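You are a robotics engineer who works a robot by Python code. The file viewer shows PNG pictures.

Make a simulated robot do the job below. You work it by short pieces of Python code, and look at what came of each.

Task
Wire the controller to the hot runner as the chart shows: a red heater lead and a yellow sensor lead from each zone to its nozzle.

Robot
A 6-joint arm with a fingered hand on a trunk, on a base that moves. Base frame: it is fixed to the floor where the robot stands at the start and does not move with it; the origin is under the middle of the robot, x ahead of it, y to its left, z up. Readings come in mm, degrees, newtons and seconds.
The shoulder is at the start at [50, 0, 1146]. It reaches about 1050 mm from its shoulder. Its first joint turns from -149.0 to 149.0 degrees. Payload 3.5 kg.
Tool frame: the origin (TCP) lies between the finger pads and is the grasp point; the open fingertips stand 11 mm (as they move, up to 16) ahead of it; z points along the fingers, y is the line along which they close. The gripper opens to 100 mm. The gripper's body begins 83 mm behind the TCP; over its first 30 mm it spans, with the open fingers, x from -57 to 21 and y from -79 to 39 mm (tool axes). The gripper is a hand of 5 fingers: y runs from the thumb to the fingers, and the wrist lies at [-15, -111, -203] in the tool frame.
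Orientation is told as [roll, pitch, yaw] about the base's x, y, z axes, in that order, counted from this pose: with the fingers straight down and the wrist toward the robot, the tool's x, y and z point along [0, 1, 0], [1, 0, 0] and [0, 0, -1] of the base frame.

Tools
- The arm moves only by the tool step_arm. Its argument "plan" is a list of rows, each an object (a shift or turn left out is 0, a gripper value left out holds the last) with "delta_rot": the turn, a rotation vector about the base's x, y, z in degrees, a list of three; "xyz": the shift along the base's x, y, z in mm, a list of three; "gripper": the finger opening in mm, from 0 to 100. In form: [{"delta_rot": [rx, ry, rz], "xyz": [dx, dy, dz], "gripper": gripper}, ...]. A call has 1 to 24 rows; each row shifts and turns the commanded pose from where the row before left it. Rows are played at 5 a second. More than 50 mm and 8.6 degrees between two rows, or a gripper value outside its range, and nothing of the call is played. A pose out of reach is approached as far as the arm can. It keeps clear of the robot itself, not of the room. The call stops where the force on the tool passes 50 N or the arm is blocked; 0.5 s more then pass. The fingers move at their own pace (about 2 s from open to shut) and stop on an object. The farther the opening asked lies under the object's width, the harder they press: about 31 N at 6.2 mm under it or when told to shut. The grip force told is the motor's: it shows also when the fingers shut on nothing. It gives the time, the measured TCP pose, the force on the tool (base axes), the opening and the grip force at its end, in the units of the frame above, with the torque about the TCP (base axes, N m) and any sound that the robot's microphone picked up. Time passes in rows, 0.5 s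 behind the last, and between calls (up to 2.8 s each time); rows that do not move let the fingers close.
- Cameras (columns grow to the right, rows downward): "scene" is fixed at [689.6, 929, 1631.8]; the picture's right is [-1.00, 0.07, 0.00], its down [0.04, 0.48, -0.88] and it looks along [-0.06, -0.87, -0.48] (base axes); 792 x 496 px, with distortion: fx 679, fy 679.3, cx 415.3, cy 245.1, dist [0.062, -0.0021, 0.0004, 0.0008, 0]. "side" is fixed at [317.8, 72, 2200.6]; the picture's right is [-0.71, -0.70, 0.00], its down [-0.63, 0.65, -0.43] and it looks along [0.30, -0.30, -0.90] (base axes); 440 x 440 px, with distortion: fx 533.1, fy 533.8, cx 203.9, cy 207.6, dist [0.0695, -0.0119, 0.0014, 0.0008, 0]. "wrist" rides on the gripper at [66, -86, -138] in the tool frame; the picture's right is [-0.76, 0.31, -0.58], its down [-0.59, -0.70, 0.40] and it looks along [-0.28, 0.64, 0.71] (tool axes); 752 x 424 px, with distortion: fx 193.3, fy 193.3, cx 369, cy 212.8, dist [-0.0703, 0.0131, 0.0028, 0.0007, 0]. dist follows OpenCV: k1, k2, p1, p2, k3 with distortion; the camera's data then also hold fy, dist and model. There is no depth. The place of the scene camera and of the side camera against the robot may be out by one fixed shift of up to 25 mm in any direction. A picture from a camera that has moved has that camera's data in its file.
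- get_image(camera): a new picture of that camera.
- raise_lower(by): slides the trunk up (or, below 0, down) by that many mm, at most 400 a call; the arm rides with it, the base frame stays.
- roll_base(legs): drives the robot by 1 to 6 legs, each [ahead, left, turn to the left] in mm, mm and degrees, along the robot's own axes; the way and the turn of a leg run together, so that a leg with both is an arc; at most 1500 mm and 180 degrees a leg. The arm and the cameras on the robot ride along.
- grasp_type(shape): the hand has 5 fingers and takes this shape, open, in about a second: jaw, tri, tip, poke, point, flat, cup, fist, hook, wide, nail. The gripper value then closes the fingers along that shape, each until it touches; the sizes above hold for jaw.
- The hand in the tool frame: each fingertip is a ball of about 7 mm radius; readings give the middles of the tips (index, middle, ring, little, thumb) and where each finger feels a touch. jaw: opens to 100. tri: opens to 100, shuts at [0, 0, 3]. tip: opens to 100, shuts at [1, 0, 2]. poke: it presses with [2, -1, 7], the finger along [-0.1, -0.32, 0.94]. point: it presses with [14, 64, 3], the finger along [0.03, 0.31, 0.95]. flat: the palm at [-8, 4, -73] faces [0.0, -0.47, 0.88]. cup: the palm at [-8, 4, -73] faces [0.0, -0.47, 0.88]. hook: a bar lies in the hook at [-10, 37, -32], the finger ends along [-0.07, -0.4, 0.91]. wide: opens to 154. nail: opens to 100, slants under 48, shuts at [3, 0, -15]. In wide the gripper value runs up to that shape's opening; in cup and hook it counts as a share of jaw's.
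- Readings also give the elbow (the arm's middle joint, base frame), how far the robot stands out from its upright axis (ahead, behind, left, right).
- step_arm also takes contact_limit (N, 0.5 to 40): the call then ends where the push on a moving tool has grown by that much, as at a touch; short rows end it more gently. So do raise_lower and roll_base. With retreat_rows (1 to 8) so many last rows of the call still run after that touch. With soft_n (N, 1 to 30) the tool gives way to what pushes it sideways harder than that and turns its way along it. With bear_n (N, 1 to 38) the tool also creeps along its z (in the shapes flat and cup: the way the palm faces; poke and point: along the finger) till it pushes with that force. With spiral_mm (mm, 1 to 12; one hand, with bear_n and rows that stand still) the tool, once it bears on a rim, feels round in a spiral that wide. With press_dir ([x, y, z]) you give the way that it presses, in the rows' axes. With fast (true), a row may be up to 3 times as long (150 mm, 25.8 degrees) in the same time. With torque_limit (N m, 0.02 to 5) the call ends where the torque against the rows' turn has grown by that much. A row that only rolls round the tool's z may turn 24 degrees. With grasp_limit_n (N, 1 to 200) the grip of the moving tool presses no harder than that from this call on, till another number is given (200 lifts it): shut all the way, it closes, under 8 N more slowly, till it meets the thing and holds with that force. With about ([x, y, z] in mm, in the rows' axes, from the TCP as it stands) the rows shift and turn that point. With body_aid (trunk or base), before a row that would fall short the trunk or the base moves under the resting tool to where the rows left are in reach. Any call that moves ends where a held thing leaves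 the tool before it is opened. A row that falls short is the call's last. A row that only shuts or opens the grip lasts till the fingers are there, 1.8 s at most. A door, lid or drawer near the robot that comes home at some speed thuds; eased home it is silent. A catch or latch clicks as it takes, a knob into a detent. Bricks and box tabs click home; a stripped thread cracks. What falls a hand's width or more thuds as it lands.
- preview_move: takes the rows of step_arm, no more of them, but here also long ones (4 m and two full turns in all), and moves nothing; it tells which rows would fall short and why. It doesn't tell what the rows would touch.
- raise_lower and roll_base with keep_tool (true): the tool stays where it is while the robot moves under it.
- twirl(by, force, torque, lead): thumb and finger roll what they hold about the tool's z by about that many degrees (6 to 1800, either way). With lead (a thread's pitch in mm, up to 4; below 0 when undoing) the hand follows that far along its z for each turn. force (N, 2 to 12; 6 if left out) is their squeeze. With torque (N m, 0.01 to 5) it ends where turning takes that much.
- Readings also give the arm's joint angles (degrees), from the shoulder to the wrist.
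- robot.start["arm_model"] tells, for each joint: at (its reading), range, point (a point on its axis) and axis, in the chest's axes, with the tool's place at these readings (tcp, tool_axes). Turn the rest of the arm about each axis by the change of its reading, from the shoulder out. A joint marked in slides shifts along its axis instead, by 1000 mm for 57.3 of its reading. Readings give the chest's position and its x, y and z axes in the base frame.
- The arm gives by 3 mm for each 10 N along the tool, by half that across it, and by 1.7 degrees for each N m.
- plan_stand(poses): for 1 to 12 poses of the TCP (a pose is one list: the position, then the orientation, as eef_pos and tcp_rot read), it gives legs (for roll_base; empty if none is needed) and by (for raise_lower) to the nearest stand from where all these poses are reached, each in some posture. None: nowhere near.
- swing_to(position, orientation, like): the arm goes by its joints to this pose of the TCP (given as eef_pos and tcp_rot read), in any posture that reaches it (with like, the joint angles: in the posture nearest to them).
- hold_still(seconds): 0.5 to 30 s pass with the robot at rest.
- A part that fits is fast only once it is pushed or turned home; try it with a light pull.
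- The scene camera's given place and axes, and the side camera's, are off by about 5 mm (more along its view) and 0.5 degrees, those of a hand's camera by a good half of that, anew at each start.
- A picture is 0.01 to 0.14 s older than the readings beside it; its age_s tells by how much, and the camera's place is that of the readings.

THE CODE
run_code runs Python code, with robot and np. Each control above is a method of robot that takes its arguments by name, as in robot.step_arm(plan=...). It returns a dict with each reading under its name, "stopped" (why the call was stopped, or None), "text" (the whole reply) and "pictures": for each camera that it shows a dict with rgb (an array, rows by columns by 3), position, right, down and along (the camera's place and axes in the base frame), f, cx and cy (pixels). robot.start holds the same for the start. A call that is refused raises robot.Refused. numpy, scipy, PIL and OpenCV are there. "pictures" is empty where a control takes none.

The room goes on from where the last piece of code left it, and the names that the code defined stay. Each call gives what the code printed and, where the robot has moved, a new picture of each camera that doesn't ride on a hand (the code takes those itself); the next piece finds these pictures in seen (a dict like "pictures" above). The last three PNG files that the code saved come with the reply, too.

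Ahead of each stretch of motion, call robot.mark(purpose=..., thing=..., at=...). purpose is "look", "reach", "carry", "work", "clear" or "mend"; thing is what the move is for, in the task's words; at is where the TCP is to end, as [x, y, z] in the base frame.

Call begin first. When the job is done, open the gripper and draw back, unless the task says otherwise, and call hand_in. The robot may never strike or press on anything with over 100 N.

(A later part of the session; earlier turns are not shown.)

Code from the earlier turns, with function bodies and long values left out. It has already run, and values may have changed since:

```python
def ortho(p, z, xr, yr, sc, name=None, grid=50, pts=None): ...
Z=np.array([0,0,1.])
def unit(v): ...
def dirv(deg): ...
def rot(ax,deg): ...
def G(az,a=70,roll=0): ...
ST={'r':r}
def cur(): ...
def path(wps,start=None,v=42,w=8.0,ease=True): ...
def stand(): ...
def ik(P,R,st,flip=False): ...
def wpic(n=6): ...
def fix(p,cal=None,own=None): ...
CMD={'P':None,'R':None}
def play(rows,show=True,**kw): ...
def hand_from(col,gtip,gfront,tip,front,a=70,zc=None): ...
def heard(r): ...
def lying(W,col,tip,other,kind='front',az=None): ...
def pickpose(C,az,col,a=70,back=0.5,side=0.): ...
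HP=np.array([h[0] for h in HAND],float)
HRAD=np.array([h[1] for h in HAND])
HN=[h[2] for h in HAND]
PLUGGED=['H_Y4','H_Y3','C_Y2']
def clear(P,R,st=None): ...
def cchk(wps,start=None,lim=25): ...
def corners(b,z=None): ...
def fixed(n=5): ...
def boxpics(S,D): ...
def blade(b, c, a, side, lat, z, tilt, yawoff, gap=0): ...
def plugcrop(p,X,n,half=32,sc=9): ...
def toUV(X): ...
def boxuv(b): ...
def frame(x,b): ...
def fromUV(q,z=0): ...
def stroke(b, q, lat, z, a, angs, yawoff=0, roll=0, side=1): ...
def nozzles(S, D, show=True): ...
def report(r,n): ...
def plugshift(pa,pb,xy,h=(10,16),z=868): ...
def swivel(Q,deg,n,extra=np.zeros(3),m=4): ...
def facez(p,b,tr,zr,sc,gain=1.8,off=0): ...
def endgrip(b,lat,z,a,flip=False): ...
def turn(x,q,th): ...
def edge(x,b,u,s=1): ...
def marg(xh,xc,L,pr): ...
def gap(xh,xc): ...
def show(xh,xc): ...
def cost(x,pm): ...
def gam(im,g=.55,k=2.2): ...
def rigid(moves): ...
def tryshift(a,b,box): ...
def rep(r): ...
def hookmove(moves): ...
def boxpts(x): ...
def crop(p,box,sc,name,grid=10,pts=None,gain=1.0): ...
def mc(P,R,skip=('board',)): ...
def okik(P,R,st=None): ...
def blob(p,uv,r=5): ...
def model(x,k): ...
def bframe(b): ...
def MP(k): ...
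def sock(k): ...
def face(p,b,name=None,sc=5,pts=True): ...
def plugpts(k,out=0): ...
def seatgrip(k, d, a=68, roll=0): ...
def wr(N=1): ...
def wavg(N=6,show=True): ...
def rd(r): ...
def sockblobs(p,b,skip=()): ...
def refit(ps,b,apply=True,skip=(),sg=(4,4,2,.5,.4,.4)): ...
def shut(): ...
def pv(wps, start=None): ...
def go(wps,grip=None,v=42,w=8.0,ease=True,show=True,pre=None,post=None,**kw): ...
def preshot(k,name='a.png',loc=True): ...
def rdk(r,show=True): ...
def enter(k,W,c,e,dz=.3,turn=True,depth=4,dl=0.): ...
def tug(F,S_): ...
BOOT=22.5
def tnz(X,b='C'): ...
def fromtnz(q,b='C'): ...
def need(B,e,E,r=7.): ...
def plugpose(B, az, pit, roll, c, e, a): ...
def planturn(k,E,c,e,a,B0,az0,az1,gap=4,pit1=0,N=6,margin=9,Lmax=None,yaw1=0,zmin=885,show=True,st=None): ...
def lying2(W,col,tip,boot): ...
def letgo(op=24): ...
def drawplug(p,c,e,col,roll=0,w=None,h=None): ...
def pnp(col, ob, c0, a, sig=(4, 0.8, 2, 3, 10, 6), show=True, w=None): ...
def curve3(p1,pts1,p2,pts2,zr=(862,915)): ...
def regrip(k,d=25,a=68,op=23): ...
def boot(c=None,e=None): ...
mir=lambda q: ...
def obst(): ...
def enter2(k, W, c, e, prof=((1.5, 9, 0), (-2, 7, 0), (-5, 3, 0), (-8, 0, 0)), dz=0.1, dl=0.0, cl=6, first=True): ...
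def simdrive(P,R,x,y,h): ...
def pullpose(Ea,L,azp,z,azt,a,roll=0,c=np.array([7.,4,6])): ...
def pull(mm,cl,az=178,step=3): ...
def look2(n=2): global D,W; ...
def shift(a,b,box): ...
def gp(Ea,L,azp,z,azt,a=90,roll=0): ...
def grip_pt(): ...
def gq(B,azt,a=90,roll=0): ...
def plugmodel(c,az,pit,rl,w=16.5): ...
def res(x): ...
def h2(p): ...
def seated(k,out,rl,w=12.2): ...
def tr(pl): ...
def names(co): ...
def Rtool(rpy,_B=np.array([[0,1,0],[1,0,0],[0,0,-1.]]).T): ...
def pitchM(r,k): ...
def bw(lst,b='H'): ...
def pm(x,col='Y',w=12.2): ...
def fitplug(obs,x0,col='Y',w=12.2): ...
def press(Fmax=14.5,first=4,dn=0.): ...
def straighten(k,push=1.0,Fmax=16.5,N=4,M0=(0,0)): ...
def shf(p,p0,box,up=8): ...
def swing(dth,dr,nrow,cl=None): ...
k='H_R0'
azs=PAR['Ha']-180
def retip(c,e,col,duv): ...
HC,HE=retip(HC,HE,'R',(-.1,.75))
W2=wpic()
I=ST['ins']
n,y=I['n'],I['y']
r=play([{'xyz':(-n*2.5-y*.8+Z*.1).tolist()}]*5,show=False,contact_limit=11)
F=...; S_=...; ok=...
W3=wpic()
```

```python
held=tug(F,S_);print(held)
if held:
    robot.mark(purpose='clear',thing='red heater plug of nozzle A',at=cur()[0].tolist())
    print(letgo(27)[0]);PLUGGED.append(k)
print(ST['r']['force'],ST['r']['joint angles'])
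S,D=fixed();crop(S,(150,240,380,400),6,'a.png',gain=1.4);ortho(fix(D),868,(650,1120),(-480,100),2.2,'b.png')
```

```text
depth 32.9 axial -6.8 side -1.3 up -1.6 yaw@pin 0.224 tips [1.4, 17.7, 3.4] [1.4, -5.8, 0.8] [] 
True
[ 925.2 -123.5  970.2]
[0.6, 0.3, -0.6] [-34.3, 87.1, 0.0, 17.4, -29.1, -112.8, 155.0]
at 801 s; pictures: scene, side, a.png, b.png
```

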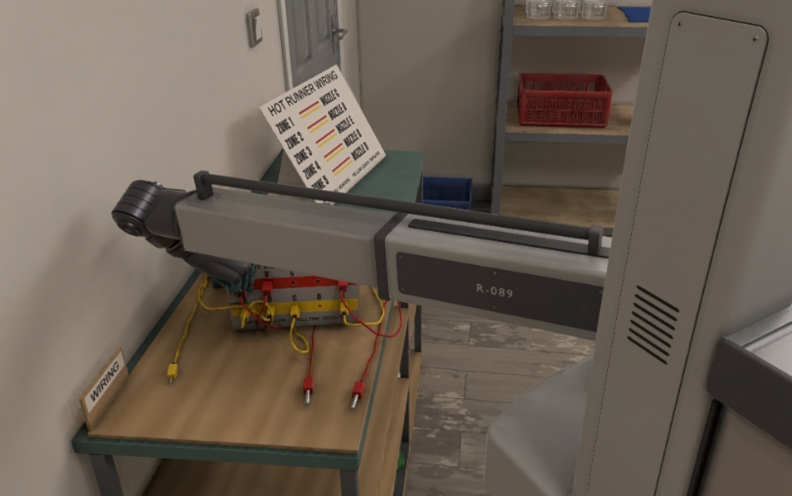

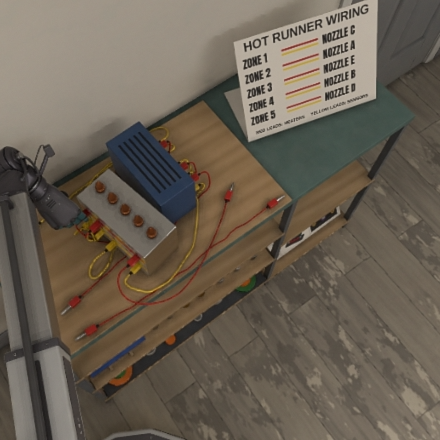

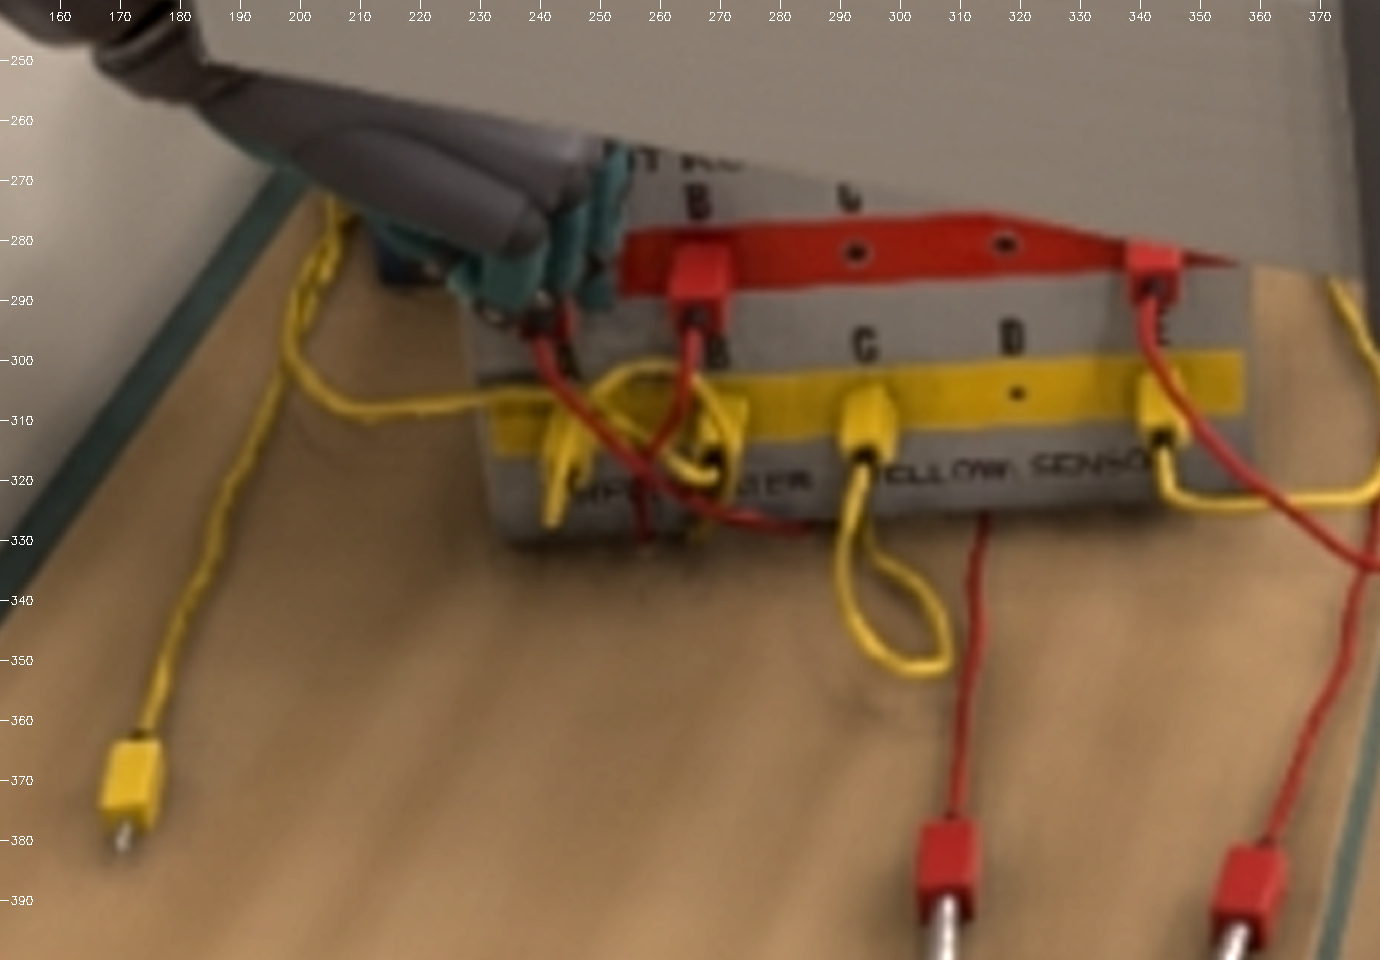

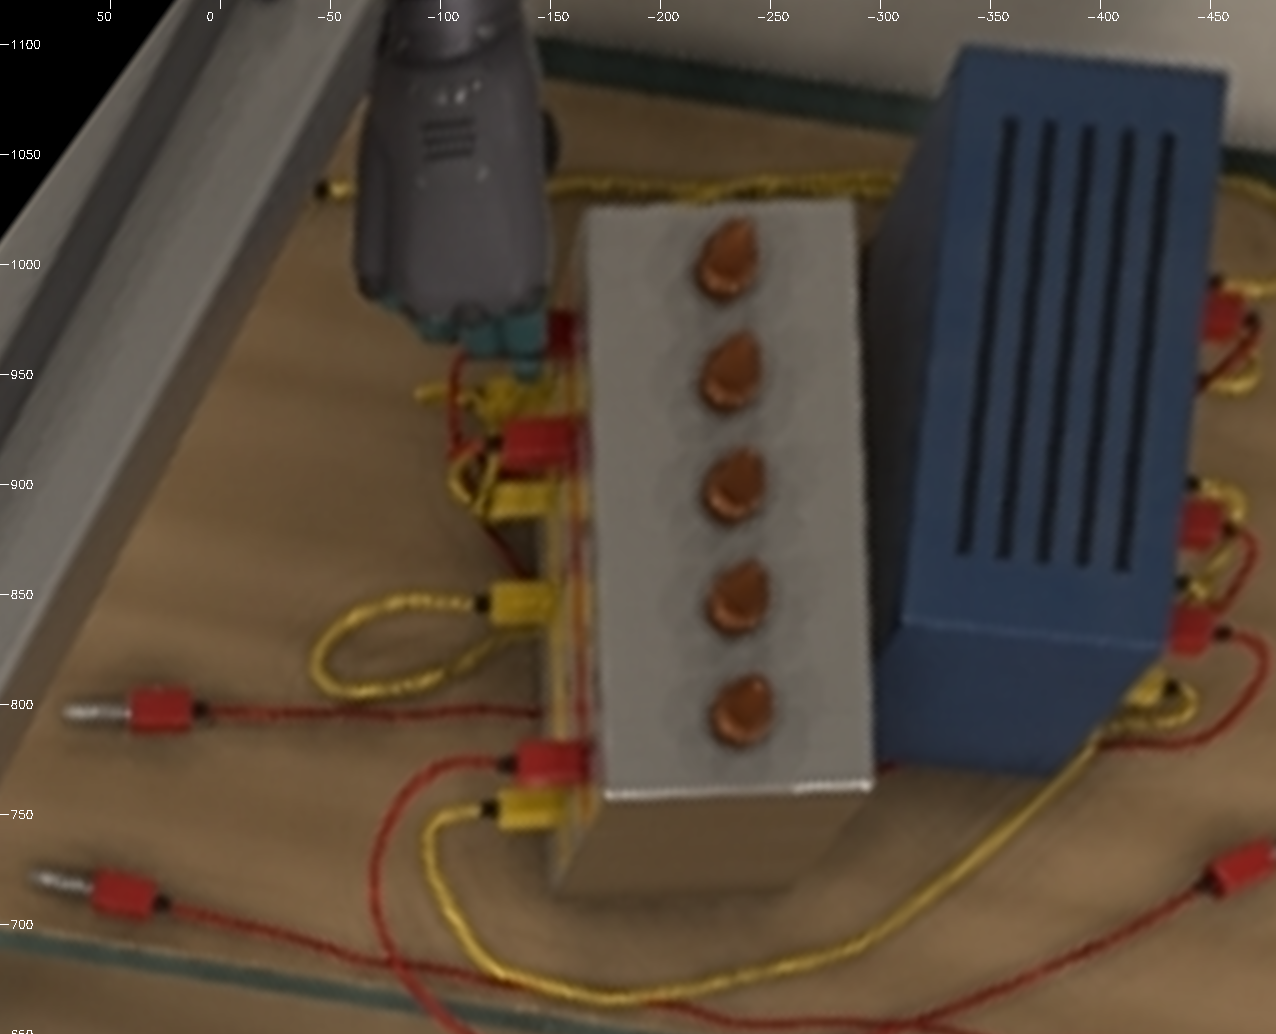

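```python
C,az=lying2(S,'Y',(170.3,381.5),(173.6,361.6))
k='H_Y3';X,n=sock(k)
for A_ in (64,70,76):
  Pk,Rk=pickpose(C,az,'Y',A_,back=1);Pk[2]=870.3;hc=Rk.T@(C-Pk);he=Rk.T@dirv(az)
  print(A_,'pick',{j:(round(v[0]),v[1]) for j,v in clear(Pk,Rk).items() if v[0]<40},ik(Pk,Rk,stand()).round())
  for rl in (-12,-6,0):
    o=[]
    for g,p,yw in ((5,0,0),(-17,0,0)):
        d=dirv(azs+yw)*np.cos(np.radians(p))+Z*np.sin(np.radians(p));B=X-d*g-d*(28+BOOT)
        P,R,_=plugpose(B,azs+yw,p,rl,hc,he,A_);cl=clear(P,R);q=ik(P,R,stand())
        o.append('%s L%d j6 %d j7 %d'%({j:(round(cl[j][0]),cl[j][1]) for j in cl if cl[j][0]<16},q[2],q[4],q[5]))
    print('   ',rl,o)
```

```text
plug [1032.1  -30.   867.5] az 97.8 len 53.2 boot [-208.   85.  867.]
64 pick {'H': (-11, 'j6'), 'noz': (-13, 'j6'), 'H_R0': (12, 'wrist'), 'wall': (37, 'kn'), 'sign': (36, 'pip'), 'board': (14, 'thumb')} [-25.  78. 766.  45. -71. -49.]
    -12 ["{'H_Y2': (-3, 'thumb'), 'H_R4': (7, 'pip')} L680 j6 -109 j7 153", "{'H': (8, 'thumb'), 'H_Y4': (15, 'pip'), 'H_Y2': (-3, 'thumb'), 'H_R1': (14, 'thumb'), 'H_R4': (7, 'pip')} L691 j6 -108 j7 151"]
    -6 ["{'H_Y2': (-1, 'thumb'), 'H_R4': (6, 'pip')} L663 j6 -105 j7 155", "{'H': (8, 'thumb'), 'H_Y4': (12, 'pip'), 'H_Y2': (-1, 'thumb'), 'H_R4': (5, 'pip')} L674 j6 -104 j7 153"]
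    0 ["{'H_Y4': (13, 'pip'), 'H_Y2': (2, 'thumb'), 'H_R4': (4, 'kn')} L645 j6 -101 j7 157", "{'H': (8, 'thumb'), 'H_Y4': (8, 'pip'), 'H_Y2': (2, 'thumb'), 'H_R4': (-2, 'kn')} L657 j6 -100 j7 155"]
70 pick {'H': (-4, 'wrist'), 'noz': (6, 'j6'), 'H_R0': (17, 'wrist'), 'wall': (39, 'kn'), 'sign': (36, 'kn'), 'board': (14, 'thumb')} [-26.  79. 751.  42. -67. -50.]
    -12 ["{'H_Y2': (-3, 'thumb'), 'H_R4': (7, 'pip')} L689 j6 -111 j7 149", "{'H': (7, 'thumb'), 'H_Y2': (-3, 'thumb'), 'H_R1': (14, 'thumb'), 'H_R4': (7, 'pip')} L700 j6 -110 j7 148"]
    -6 ["{'H_Y2': (0, 'thumb'), 'H_R4': (5, 'pip')} L671 j6 -107 j7 151", "{'H': (7, 'thumb'), 'H_Y4': (13, 'pip'), 'H_Y2': (0, 'thumb'), 'H_R4': (5, 'pip')} L683 j6 -106 j7 149"]
    0 ["{'H_Y4': (13, 'pip'), 'H_Y2': (3, 'thumb'), 'H_R4': (0, 'kn')} L653 j6 -103 j7 152", "{'H': (7, 'thumb'), 'H_Y4': (10, 'pip'), 'H_Y2': (3, 'thumb'), 'H_R4': (-2, 'kn')} L665 j6 -102 j7 151"]
76 pick {'H': (12, 'wrist'), 'noz': (26, 'j6'), 'H_R0': (23, 'wrist'), 'sign': (37, 'pip'), 'board': (15, 'thumb')} [-27.  79. 737.  38. -63. -51.]
    -12 ["{'H_Y2': (-3, 'thumb'), 'H_R1': (15, 'thumb'), 'H_R4': (7, 'pip')} L699 j6 -114 j7 145", "{'H': (5, 'pip'), 'noz': (4, 'cam'), 'H_Y2': (-3, 'thumb'), 'H_R1': (14, 'thumb'), 'H_R4': (7, 'pip')} L711 j6 -113 j7 144"]
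    -6 ["{'H_Y2': (0, 'thumb'), 'H_R4': (5, 'pip')} L681 j6 -109 j7 147", "{'H': (5, 'pip'), 'noz': (4, 'cam'), 'H_Y4': (15, 'pip'), 'H_Y2': (0, 'thumb'), 'H_R4': (5, 'pip')} L693 j6 -109 j7 145"]
    0 ["{'H_Y4': (13, 'pip'), 'H_Y2': (3, 'thumb'), 'H_R4': (-1, 'kn')} L663 j6 -105 j7 148", "{'H': (5, 'pip'), 'noz': (6, 'cam'), 'H_Y4': (11, 'pip'), 'H_Y2': (3, 'thumb'), 'H_R4': (-1, 'kn')} L676 j6 -105 j7 146"]
at 801 s; pictures: none, as the robot has not moved
```

```python
for nme,p_,r_ in zip(HN,HP,HRAD): print(nme,p_.round(),r_,end=' | ')
print()
print({j:(tnz(v[0],'H').round(),v[2]) for j,v in obst().items() if j in('H_Y2','H_R4')})
for A_ in (70,73,76):
  for daz in (0,-6,-12):
    for rl in (0,6):
      Pk,Rk=pickpose(C,az+daz,'Y',A_,back=1);Pk[2]=870.3;Rk=rot(dirv(az),rl)@Rk
      print(A_,daz,rl,{j:(round(v[0]),v[1]) for j,v in clear(Pk,Rk).items() if v[0]<25})
```

```text
kn [ 13.  28. -66.] 11.0 | kn [ -7.  28. -70.] 11.0 | kn [-27.  26. -70.] 11.0 | kn [-47.  22. -72.] 11.0 | palm [  6.  -5. -92.] 17.0 | palm [-41.  -5. -92.] 17.0 | palm [-18.  -5. -92.] 18.0 | heel [   0.  -35. -112.] 20.0 | heel [ -34.  -35. -112.] 20.0 | thumb [  6. -35. -80.] 17.0 | thumb [  4. -35. -60.] 15.0 | thumb [  3. -34. -42.] 12.0 | thumb [  1. -26. -15.] 10.5 | pip [  7.  30. -30.] 9.0 | pip [ -8.  30. -28.] 9.0 | pip [-26.  28. -32.] 9.0 | pip [-44.  24. -42.] 9.0 | curl [ -9. -11. -32.] 7.5 | curl [-23. -17. -41.] 7.5 | curl [-33. -17. -49.] 7.5 | cam [  69.  -93. -146.] 19.0 | cam [  40.  -90. -152.] 10.0 | j6 [ -15. -111. -203.] 48.0 | wrist [  12.  -54. -127.] 8.0 | wrist [   8.  -43. -135.] 8.0 | wrist [  -1.  -35. -141.] 8.0 | wrist [ -15.  -33. -143.] 8.0 | wrist [ -28.  -35. -141.] 8.0 | wrist [ -38.  -43. -135.] 8.0 | wrist [ -42.  -54. -127.] 8.0 | wrist [ -38.  -65.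 -119.] 8.0 | wrist [ -29.  -73. -113.] 8.0 | wrist [ -15.  -76. -111.] 8.0 | wrist [  -1.  -73. -113.] 8.0 | wrist [   8.  -65. -119.] 8.0 | wrist [  13.  -64. -141.] 8.0 | wrist [   9.  -53. -149.] 8.0 | wrist [  -1.  -45. -155.] 8.0 | wrist [ -15.  -42. -157.] 8.0 | wrist [ -29.  -45. -155.] 8.0 | wrist [ -39.  -53. -149.] 8.0 | wrist [ -43.  -64. -141.] 8.0 | wrist [ -39.  -76. -132.] 8.0 | wrist [ -29.  -84. -126.] 8.0 | wrist [ -15.  -87. -124.] 8.0 | wrist [  -1.  -84. -126.] 8.0 | wrist [   9.  -76. -132.] 8.0 | wrist [  15.  -75. -155.] 8.0 | wrist [  11.  -63. -164.] 8.0 | wrist [   0.  -54. -171.] 8.0 | wrist [ -15.  -51. -173.] 8.0 | wrist [ -30.  -54. -171.] 8.0 | wrist [ -41.  -63. -164.] 8.0 | wrist [ -45.  -75. -155.] 8.0 | wrist [ -41.  -87. -146.] 8.0 | wrist [ -30.  -96. -139.] 8.0 | wrist [ -15.  -99. -137.] 8.0 | wrist [   0.  -96. -139.] 8.0 | wrist [  11.  -87. -146.] 8.0 | wrist [  15.  -87. -171.] 8.0 | wrist [  11.  -75. -180.] 8.0 | wrist [   0.  -66. -187.] 8.0 | wrist [ -15.  -63. -189.] 8.0 | wrist [ -30.  -66. -187.] 8.0 | wrist [ -41.  -75. -180.] 8.0 | wrist [ -45.  -87. -171.] 8.0 | wrist [ -41.  -99. -162.] 8.0 | wrist [ -30. -108. -155.] 8.0 | wrist [ -15. -111. -153.] 8.0 | wrist [   0. -108. -155.] 8.0 | wrist [  11.  -99. -162.] 8.0 | 
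{'H_Y2': (array([ -0.,  20., 908.]), array([ 9, 20,  9])), 'H_R4': (array([ 91.,  20., 963.]), array([ 9, 20,  9]))}
70 0 0 {'H': (-4, 'wrist'), 'noz': (6, 'j6'), 'H_R0': (17, 'wrist'), 'board': (14, 'thumb')}
70 0 6 {'H': (8, 'wrist'), 'noz': (12, 'j6'), 'board': (17, 'thumb')}
70 -6 0 {'H': (1, 'wrist'), 'noz': (17, 'j6'), 'H_R0': (13, 'wrist'), 'board': (14, 'thumb')}
70 -6 6 {'H': (10, 'wrist'), 'noz': (21, 'j6'), 'board': (17, 'thumb')}
70 -12 0 {'H': (10, 'wrist'), 'H_R0': (9, 'wrist'), 'board': (14, 'thumb')}
70 -12 6 {'H': (17, 'wrist'), 'H_R0': (24, 'wrist'), 'board': (17, 'thumb')}
73 0 0 {'H': (4, 'wrist'), 'noz': (16, 'j6'), 'H_R0': (20, 'wrist'), 'board': (14, 'thumb')}
73 0 6 {'H': (14, 'wrist'), 'noz': (22, 'j6'), 'board': (17, 'thumb')}
73 -6 0 {'H': (10, 'wrist'), 'H_R0': (16, 'wrist'), 'board': (14, 'thumb')}
73 -6 6 {'H': (19, 'wrist'), 'board': (17, 'thumb')}
73 -12 0 {'H': (19, 'wrist'), 'H_R0': (14, 'wrist'), 'board': (14, 'thumb')}
73 -12 6 {'board': (17, 'thumb')}
76 0 0 {'H': (12, 'wrist'), 'H_R0': (23, 'wrist'), 'board': (15, 'thumb')}
76 0 6 {'H': (21, 'wrist'), 'board': (17, 'thumb')}
76 -6 0 {'H': (20, 'wrist'), 'H_R0': (19, 'wrist'), 'board': (15, 'thumb')}
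76 -6 6 {'board': (17, 'thumb')}
76 -12 0 {'H_R0': (19, 'wrist'), 'board': (15, 'thumb')}
76 -12 6 {'board': (17, 'thumb')}
at 801 s; pictures: none, as the robot has not moved
```

```python
A=73;P0,R0=cur();n=sock('H_R0')[1]
Ph,Rh=pickpose(C,az-4,'Y',A,back=1);Rh=rot(dirv(az),3)@Rh;Ph[2]=894
wp=[(P0+n*38+Z*10,R0),((955,-45,980),G(-50,A)),((995,-20,960),G(5,A)),((1022,-20,925),G(58,A,2)),(Ph,Rh)]
cchk(wp,lim=30);print(pv(wp))
```

```text
rows 26 BAD min [ -43.9   81.2  614.5  -40.3 -114.3  -43.2] max [-27.2  87.8 784.4  35.6 -44.5 156.1]
clearance {'H': (10, 'thumb', 0), 'H_R1': (15, 'pip', 0), 'H_R0': (14, 'thumb', 0)}
(True, 'every row is in reach')
at 801 s; pictures: scene, side
```

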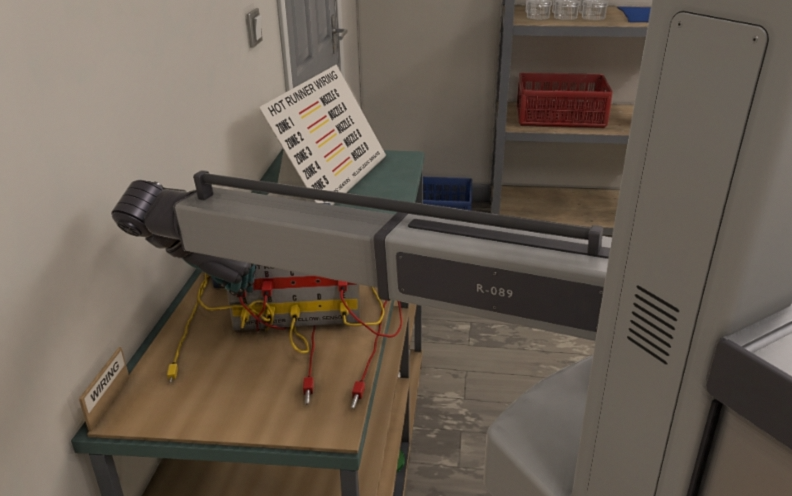

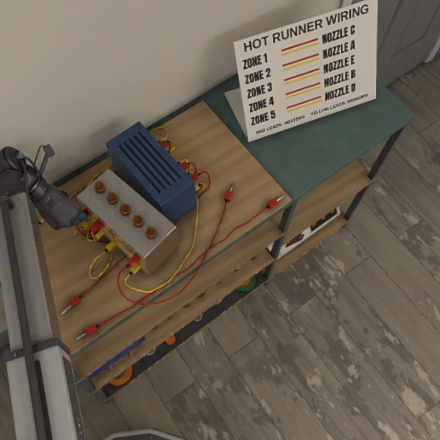

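```python
wp[0]=(P0+n*38+Z*12,G(azs+3,73,1.5))
assert cchk(wp,lim=30)
robot.mark(purpose='reach',thing='yellow sensor plug of zone 2',at=Ph.tolist())
rows,_,_=path(wp,(CMD['P'],CMD['R']));rows[4]['gripper']=23
r=play(rows)
W=wpic();crop(W,(290,195,390,275),11,'a.png',gain=1.4)
```

```text
rows 25 ok min [ -44.    81.2  614.5  -40.3 -113.   -43.2] max [-27.2  87.8 784.4  35.6 -44.5 154.8]
clearance {'H': (10, 'thumb', 0), 'H_R1': (15, 'pip', 0), 'H_R0': (14, 'thumb', 0)}
t 804.3 pos [994.4, -20.7, 960.0] rpy [17.1, -0.2, -85.2] F [0.0, 0.4, -0.1] w 21.5 0.1 q [-40.8, 85.0, 0.0, 7.9, -31.6, -57.3, 80.7]  
    joints allow a turn about the tool's z of: [110.0, -220.0] | stops so far: 1, the hardest at 51 N
t 807.1 pos [1032.4, -32.3, 891.7] rpy [16.7, 3.0, 3.7] F [0.7, 0.1, -0.4] w 21.5 0.0 q [-27.0, 81.1, 0.0, 14.8, 35.7, -65.5, -43.2]  
    joints allow a turn about the tool's z of: [120.0, -30.0] | stops so far: 1, the hardest at 51 N
at 807 s; pictures: scene, side, a.png
```

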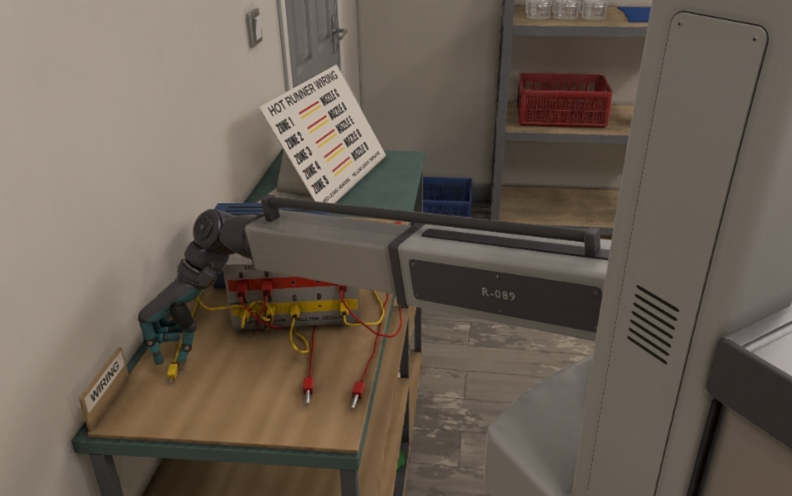

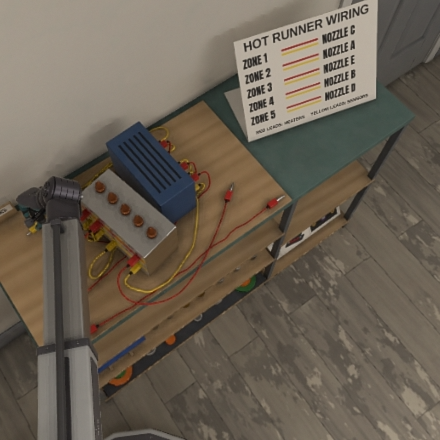

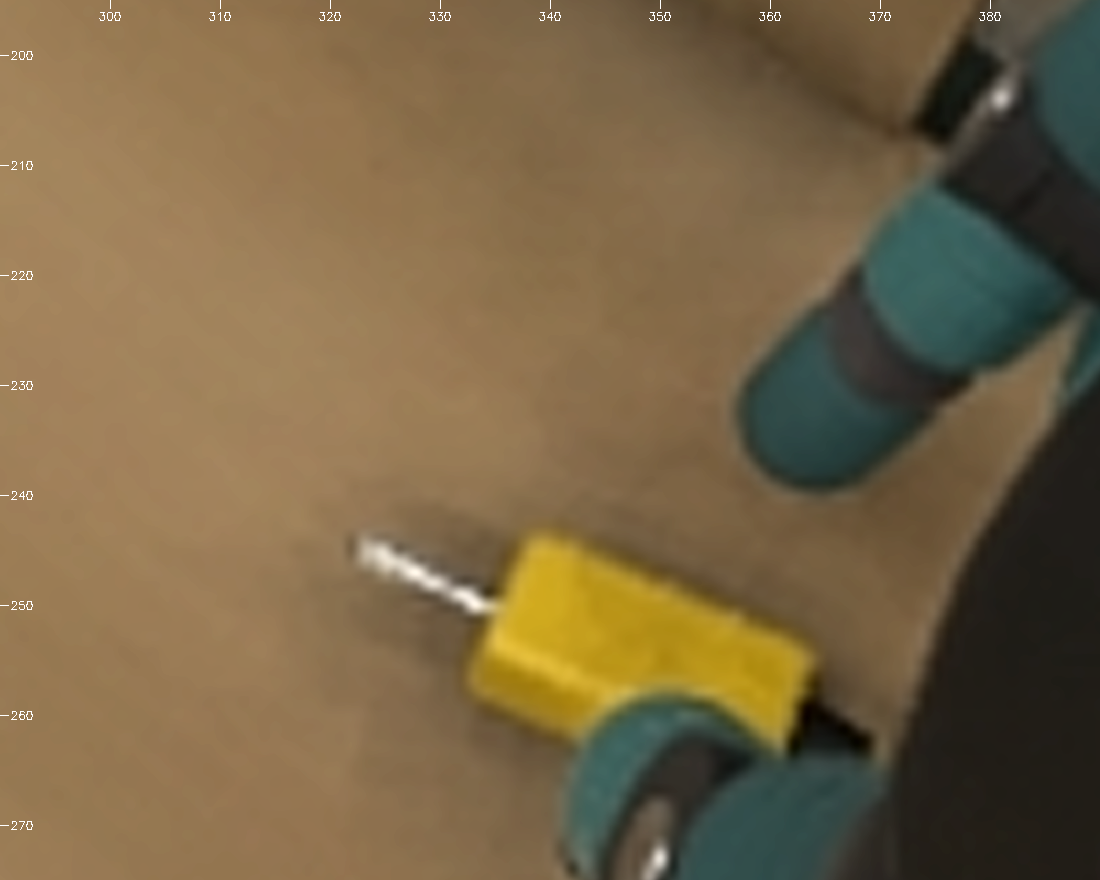

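```python
C1,az1=lying(W,'Y',(321.7,244.3),(335.4,250.7));C2,az2=lying2(W,'Y',(321.7,244.3),(368.8,265))
S,D=fixed();crop(S,(150,240,380,400),6,'a.png',gain=1.4);ortho(fix(D),880,(760,1120),(-520,20),2.5,'b.png')
```

```text
plug [1031.3  -27.9  867.5] az 94.9 len 14.7
plug [1031.9  -27.7  867.5] az 96.1 len 50.8 boot [-207.   89.  867.]
at 807 s; pictures: a.png, b.png
```

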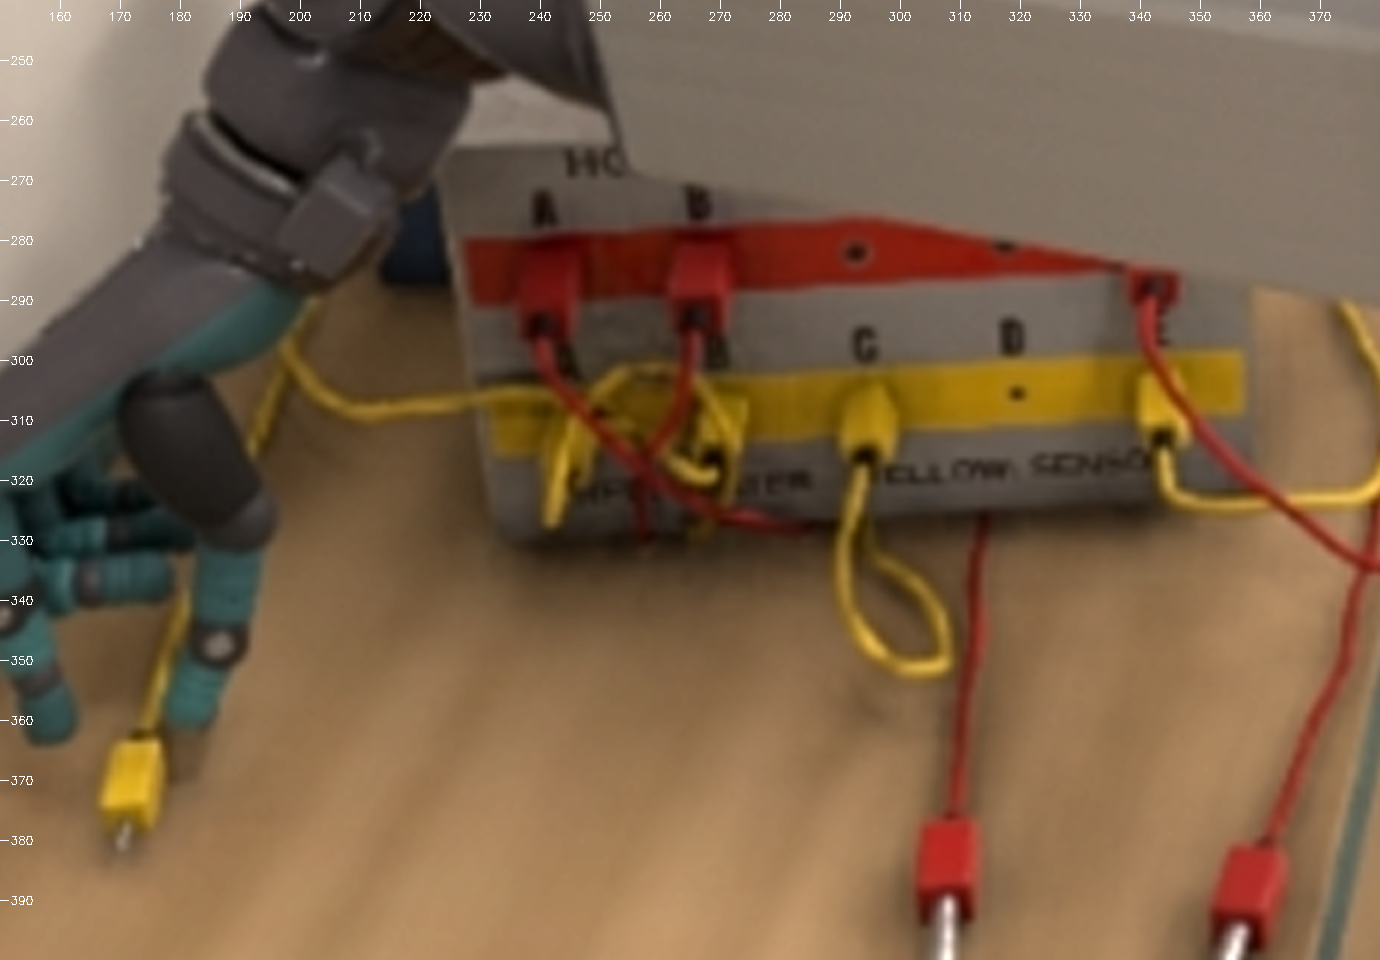

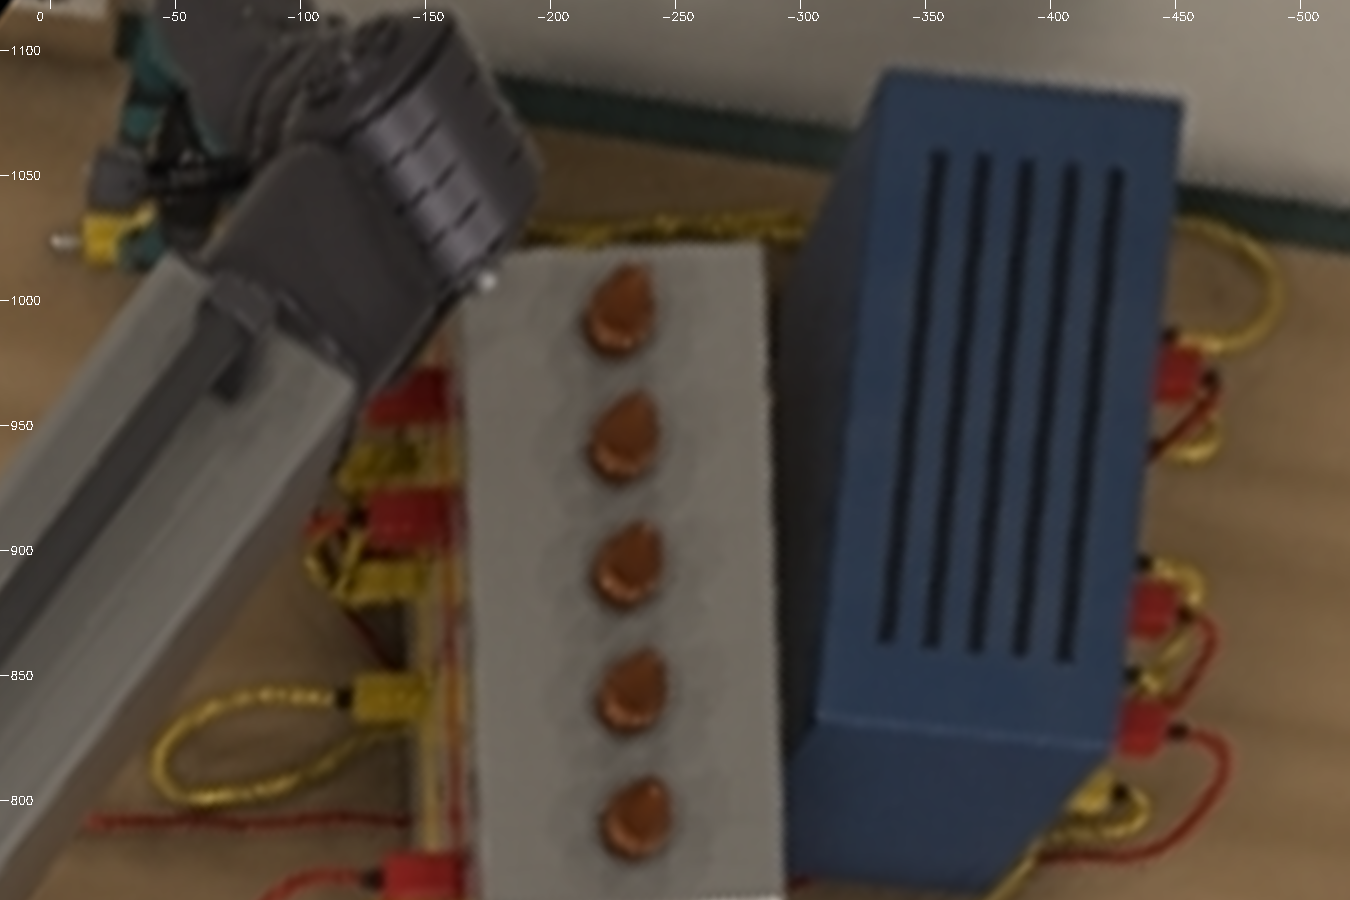

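```python
C=(C1+C2)/2;az=95.5
Pk,Rk=pickpose(C,az-1,'Y',A,back=2.0,side=1.0);Rk=rot(dirv(az),3)@Rk;Pk[2]=870.2
cchk([(Pk,Rk)])
robot.mark(purpose='reach',thing='yellow sensor plug of zone 5',at=Pk.tolist())
go([(Pk+Z*9,Rk),(Pk,Rk)],v=9,ease=False,contact_limit=8)
W=shut();crop(W,(298,205,378,260),14,'a.png',gain=1.4)
```

```text
rows 1 ok min [-27.2  79.3 737.1  35.7 -65.3 -45. ] max [-27.1  81.1 741.3  36.4 -64.5 -43.2]
clearance {'H': (12, 'wrist', 1), 'noz': (24, 'j6', 1), 'H_R0': (25, 'wrist', 1), 'board': (16, 'thumb', 1)}
t 808.4 pos [1032.0, -32.0, 870.1] rpy [16.8, 3.1, 4.1] F [0.0, -0.8, 0.2] w 21.5 0.1 q [-27.0, 79.4, 0.0, 15.0, 36.2, -64.4, -44.7]  
    touch: [[-5.3, 21.3, 10.4], -, -, -, -] | joints allow a turn about the tool's z of: [120.0, -40.0] | stops so far: 1, the hardest at 51 N
t 810.0 pos [1031.6, -31.9, 870.5] rpy [16.6, 3.2, 4.2] F [-0.4, -1.1, 1.4] w 7.9 31.1 q [-27.0, 79.4, 0.0, 15.0, 36.0, -64.4, -44.6]  
    mean force: [-0.81, -0.18, 1.51] | touch: [[1.8, 8.5, 2.8], -, -, -, [-0.7, -4.4, 4.0]] | joints allow a turn about the tool's z of: [120.0, -40.0] | stops so far: 1, the hardest at 51 N
[[2.1, 13.1, 3.7], [-9.1, -12.2, -32.9], [-23.1, -16.9, -40.5], [-33.5, -16.5, -50.3], [0.7, -9.3, 2.0]]
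at 810 s; pictures: scene, side, a.png
```

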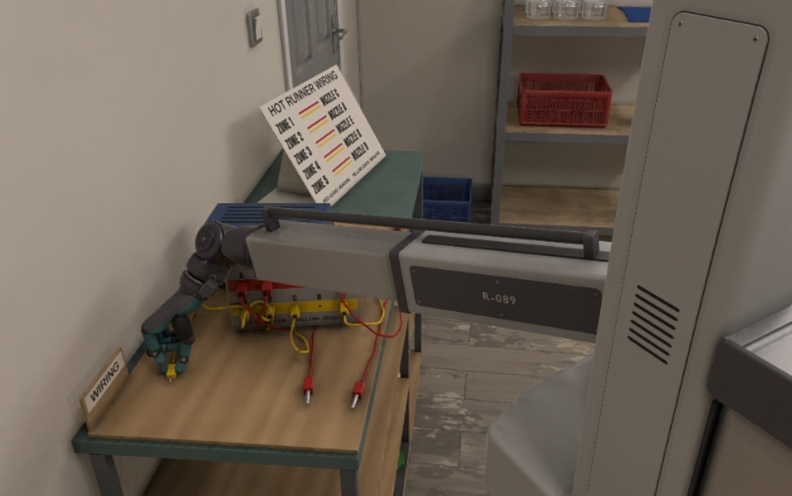

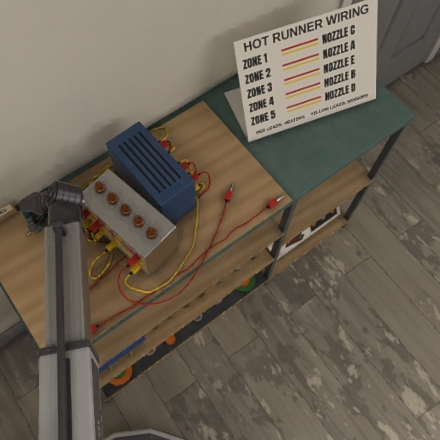

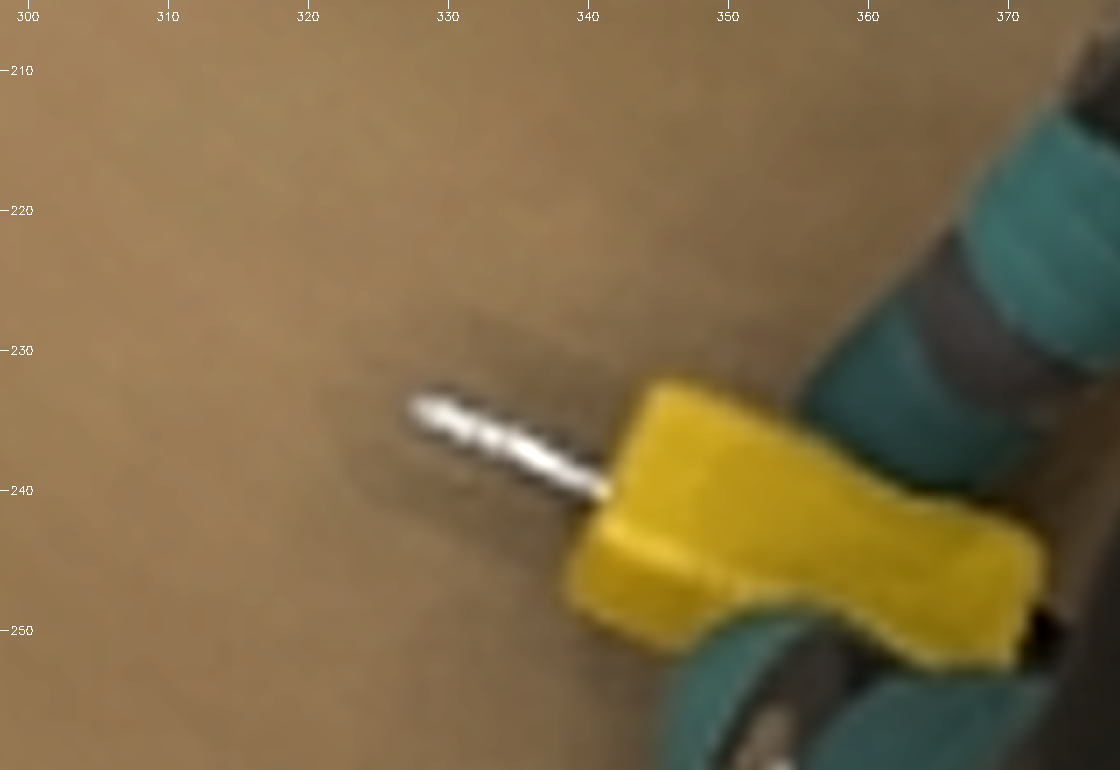

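```python
GT=(326.7,233.8);GF=(341.5,240.3)
HC,HE=hand_from('Y',GT,GF,GT,GF,A);print(HC,HE,HC+HE*28)
c2,e2,rl2=pnp('Y',{0:(345,231.5),2:(340.8,242),3:(338,247.5),4:(373,243.5),6:(369.8,253.5),8:GT},HC,A,w=12.6)
HC=.6*HC+.4*c2;HE=unit(.6*HE+.4*e2);print(HC,HE)
k='H_Y3';E=fromtnz((-120,2,890),'H')
lst=[((-203,95,893),82,0,2),((-183,103,925),42,0,0),((-143,108,942),-3,0,0),((-92,110,946),-45,0,0),((-32,102,943),-75,0,-2),((22,82,930),-86,0,-4),((45.3,58,908.5),azs,0,-5)]
wp=bw(lst)
for (q_,az_,pit,rl_),(P,R) in zip(lst,wp):
    B=fromtnz(q_,'H');d=R@HE;cl=clear(P,R)
    print(q_,az_,'need %.0f'%need(B,d,E),'tip',tnz(B+d*50.5,'H').round(),{j:(round(v[0]),v[1]) for j,v in cl.items() if v[0]<25},ik(P,R,stand()).round())
cchk(wp)
```

```text
c0 [2.5 0.8 3.9] len 14.3 finger mid y 1.8999999999999995
fwd,lat,up,yaw,pitch [ 0.2 -0.3 -0.  -2.1 -0.2] res [ 0.4 -0.  -0.6 -0.1] c [2.4 1.  4.7] tip [29.1 -0.  13. ]
[2.4 1.  4.7] [ 1.  -0.   0.3] [29.1 -0.  13. ]
fwd,lat,up,yaw,pitch,roll [ 0.2  0.8 -0.2 -2.1 -2.5  3.7] sd [0.2 0.6 1.1 1.4 2.4 3. ] res [ 0.1 -1.  -1.1 -0.4 -1.   1.8  0.8 -0.8  0.4  1.4  0.3 -0.3] c [2.5 1.8 4.9] tip [28.9  0.8 14.3]
[2.4 1.3 4.8] [ 0.9 -0.   0.3]
(-203, 95, 893) 82 need 125 tip [-212.  145.  893.] {} [-28.  81. 705.  33. -57. -30.]
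(-183, 103, 925) 42 need 124 tip [-222.  135.  925.] {} [-34.  82. 633.  -0. -42.  29.]
(-143, 108, 942) -3 need 124 tip [-193.  103.  942.] {} [-41.  84. 628. -36. -61.  92.]
(-92, 110, 946) -45 need 138 tip [-126.   73.  946.] {} [-43.  84. 664. -40. -89. 126.]
(-32, 102, 943) -75 need 157 tip [-43.  53. 943.] {} [ -39.   84.  683.  -36. -107.  147.]
(22, 82, 930) -86 need 176 tip [ 20.  32. 930.] {} [ -35.   82.  673.  -35. -111.  152.]
(45.3, 58, 908.5) -87.8478650069033 need 182 tip [ 45.   7. 908.] {'H_Y4': (21, 'pip'), 'H_Y2': (0, 'thumb'), 'H_R4': (5, 'pip')} [ -32.   80.  675.  -36. -109.  152.]
rows 25 ok min [ -43.1   79.4  621.6  -40.9 -109.9  -44.7] max [-27.2  84.4 741.7  36.1 -41.7 152.1]
clearance {'H': (12, 'wrist', 0), 'noz': (25, 'j6', 0), 'board': (16, 'thumb', 0), 'H_Y2': (0, 'thumb', 25), 'H_R4': (5, 'pip', 25), 'H_Y4': (21, 'pip', 25)}
at 810 s; pictures: none, as the robot has not moved
```

```python
robot.mark(purpose='carry',thing='yellow sensor plug of zone 5 to nozzle D',at=wp[-1][0].tolist())
r=go(wp[:5],v=36)
S,D=fixed();W=wpic()
crop(S,(170,240,380,380),6,'a.png',gain=1.4);crop(D,(40,110,210,300),6,'b.png',gain=1.3);crop(W,(298,205,378,260),10,'c.png',gain=1.4)
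```

```text
t 815.2 pos [865.2, -61.3, 946.6] rpy [18.3, -2.0, -167.1] F [1.1, -0.2, 0.3] w 8.5 13.8 q [-39.0, 84.0, 0.0, 11.5, -36.4, -106.3, 146.7]  
    touch: [[2.2, 10.4, 3.4], -, -, -, [2.0, -2.9, 2.6]] | joints allow a turn about the tool's z of: [30.0, -310.0] | stops so far: 1, the hardest at 51 N
at 817 s; pictures: scene, side, a.png, b.png, c.png
```

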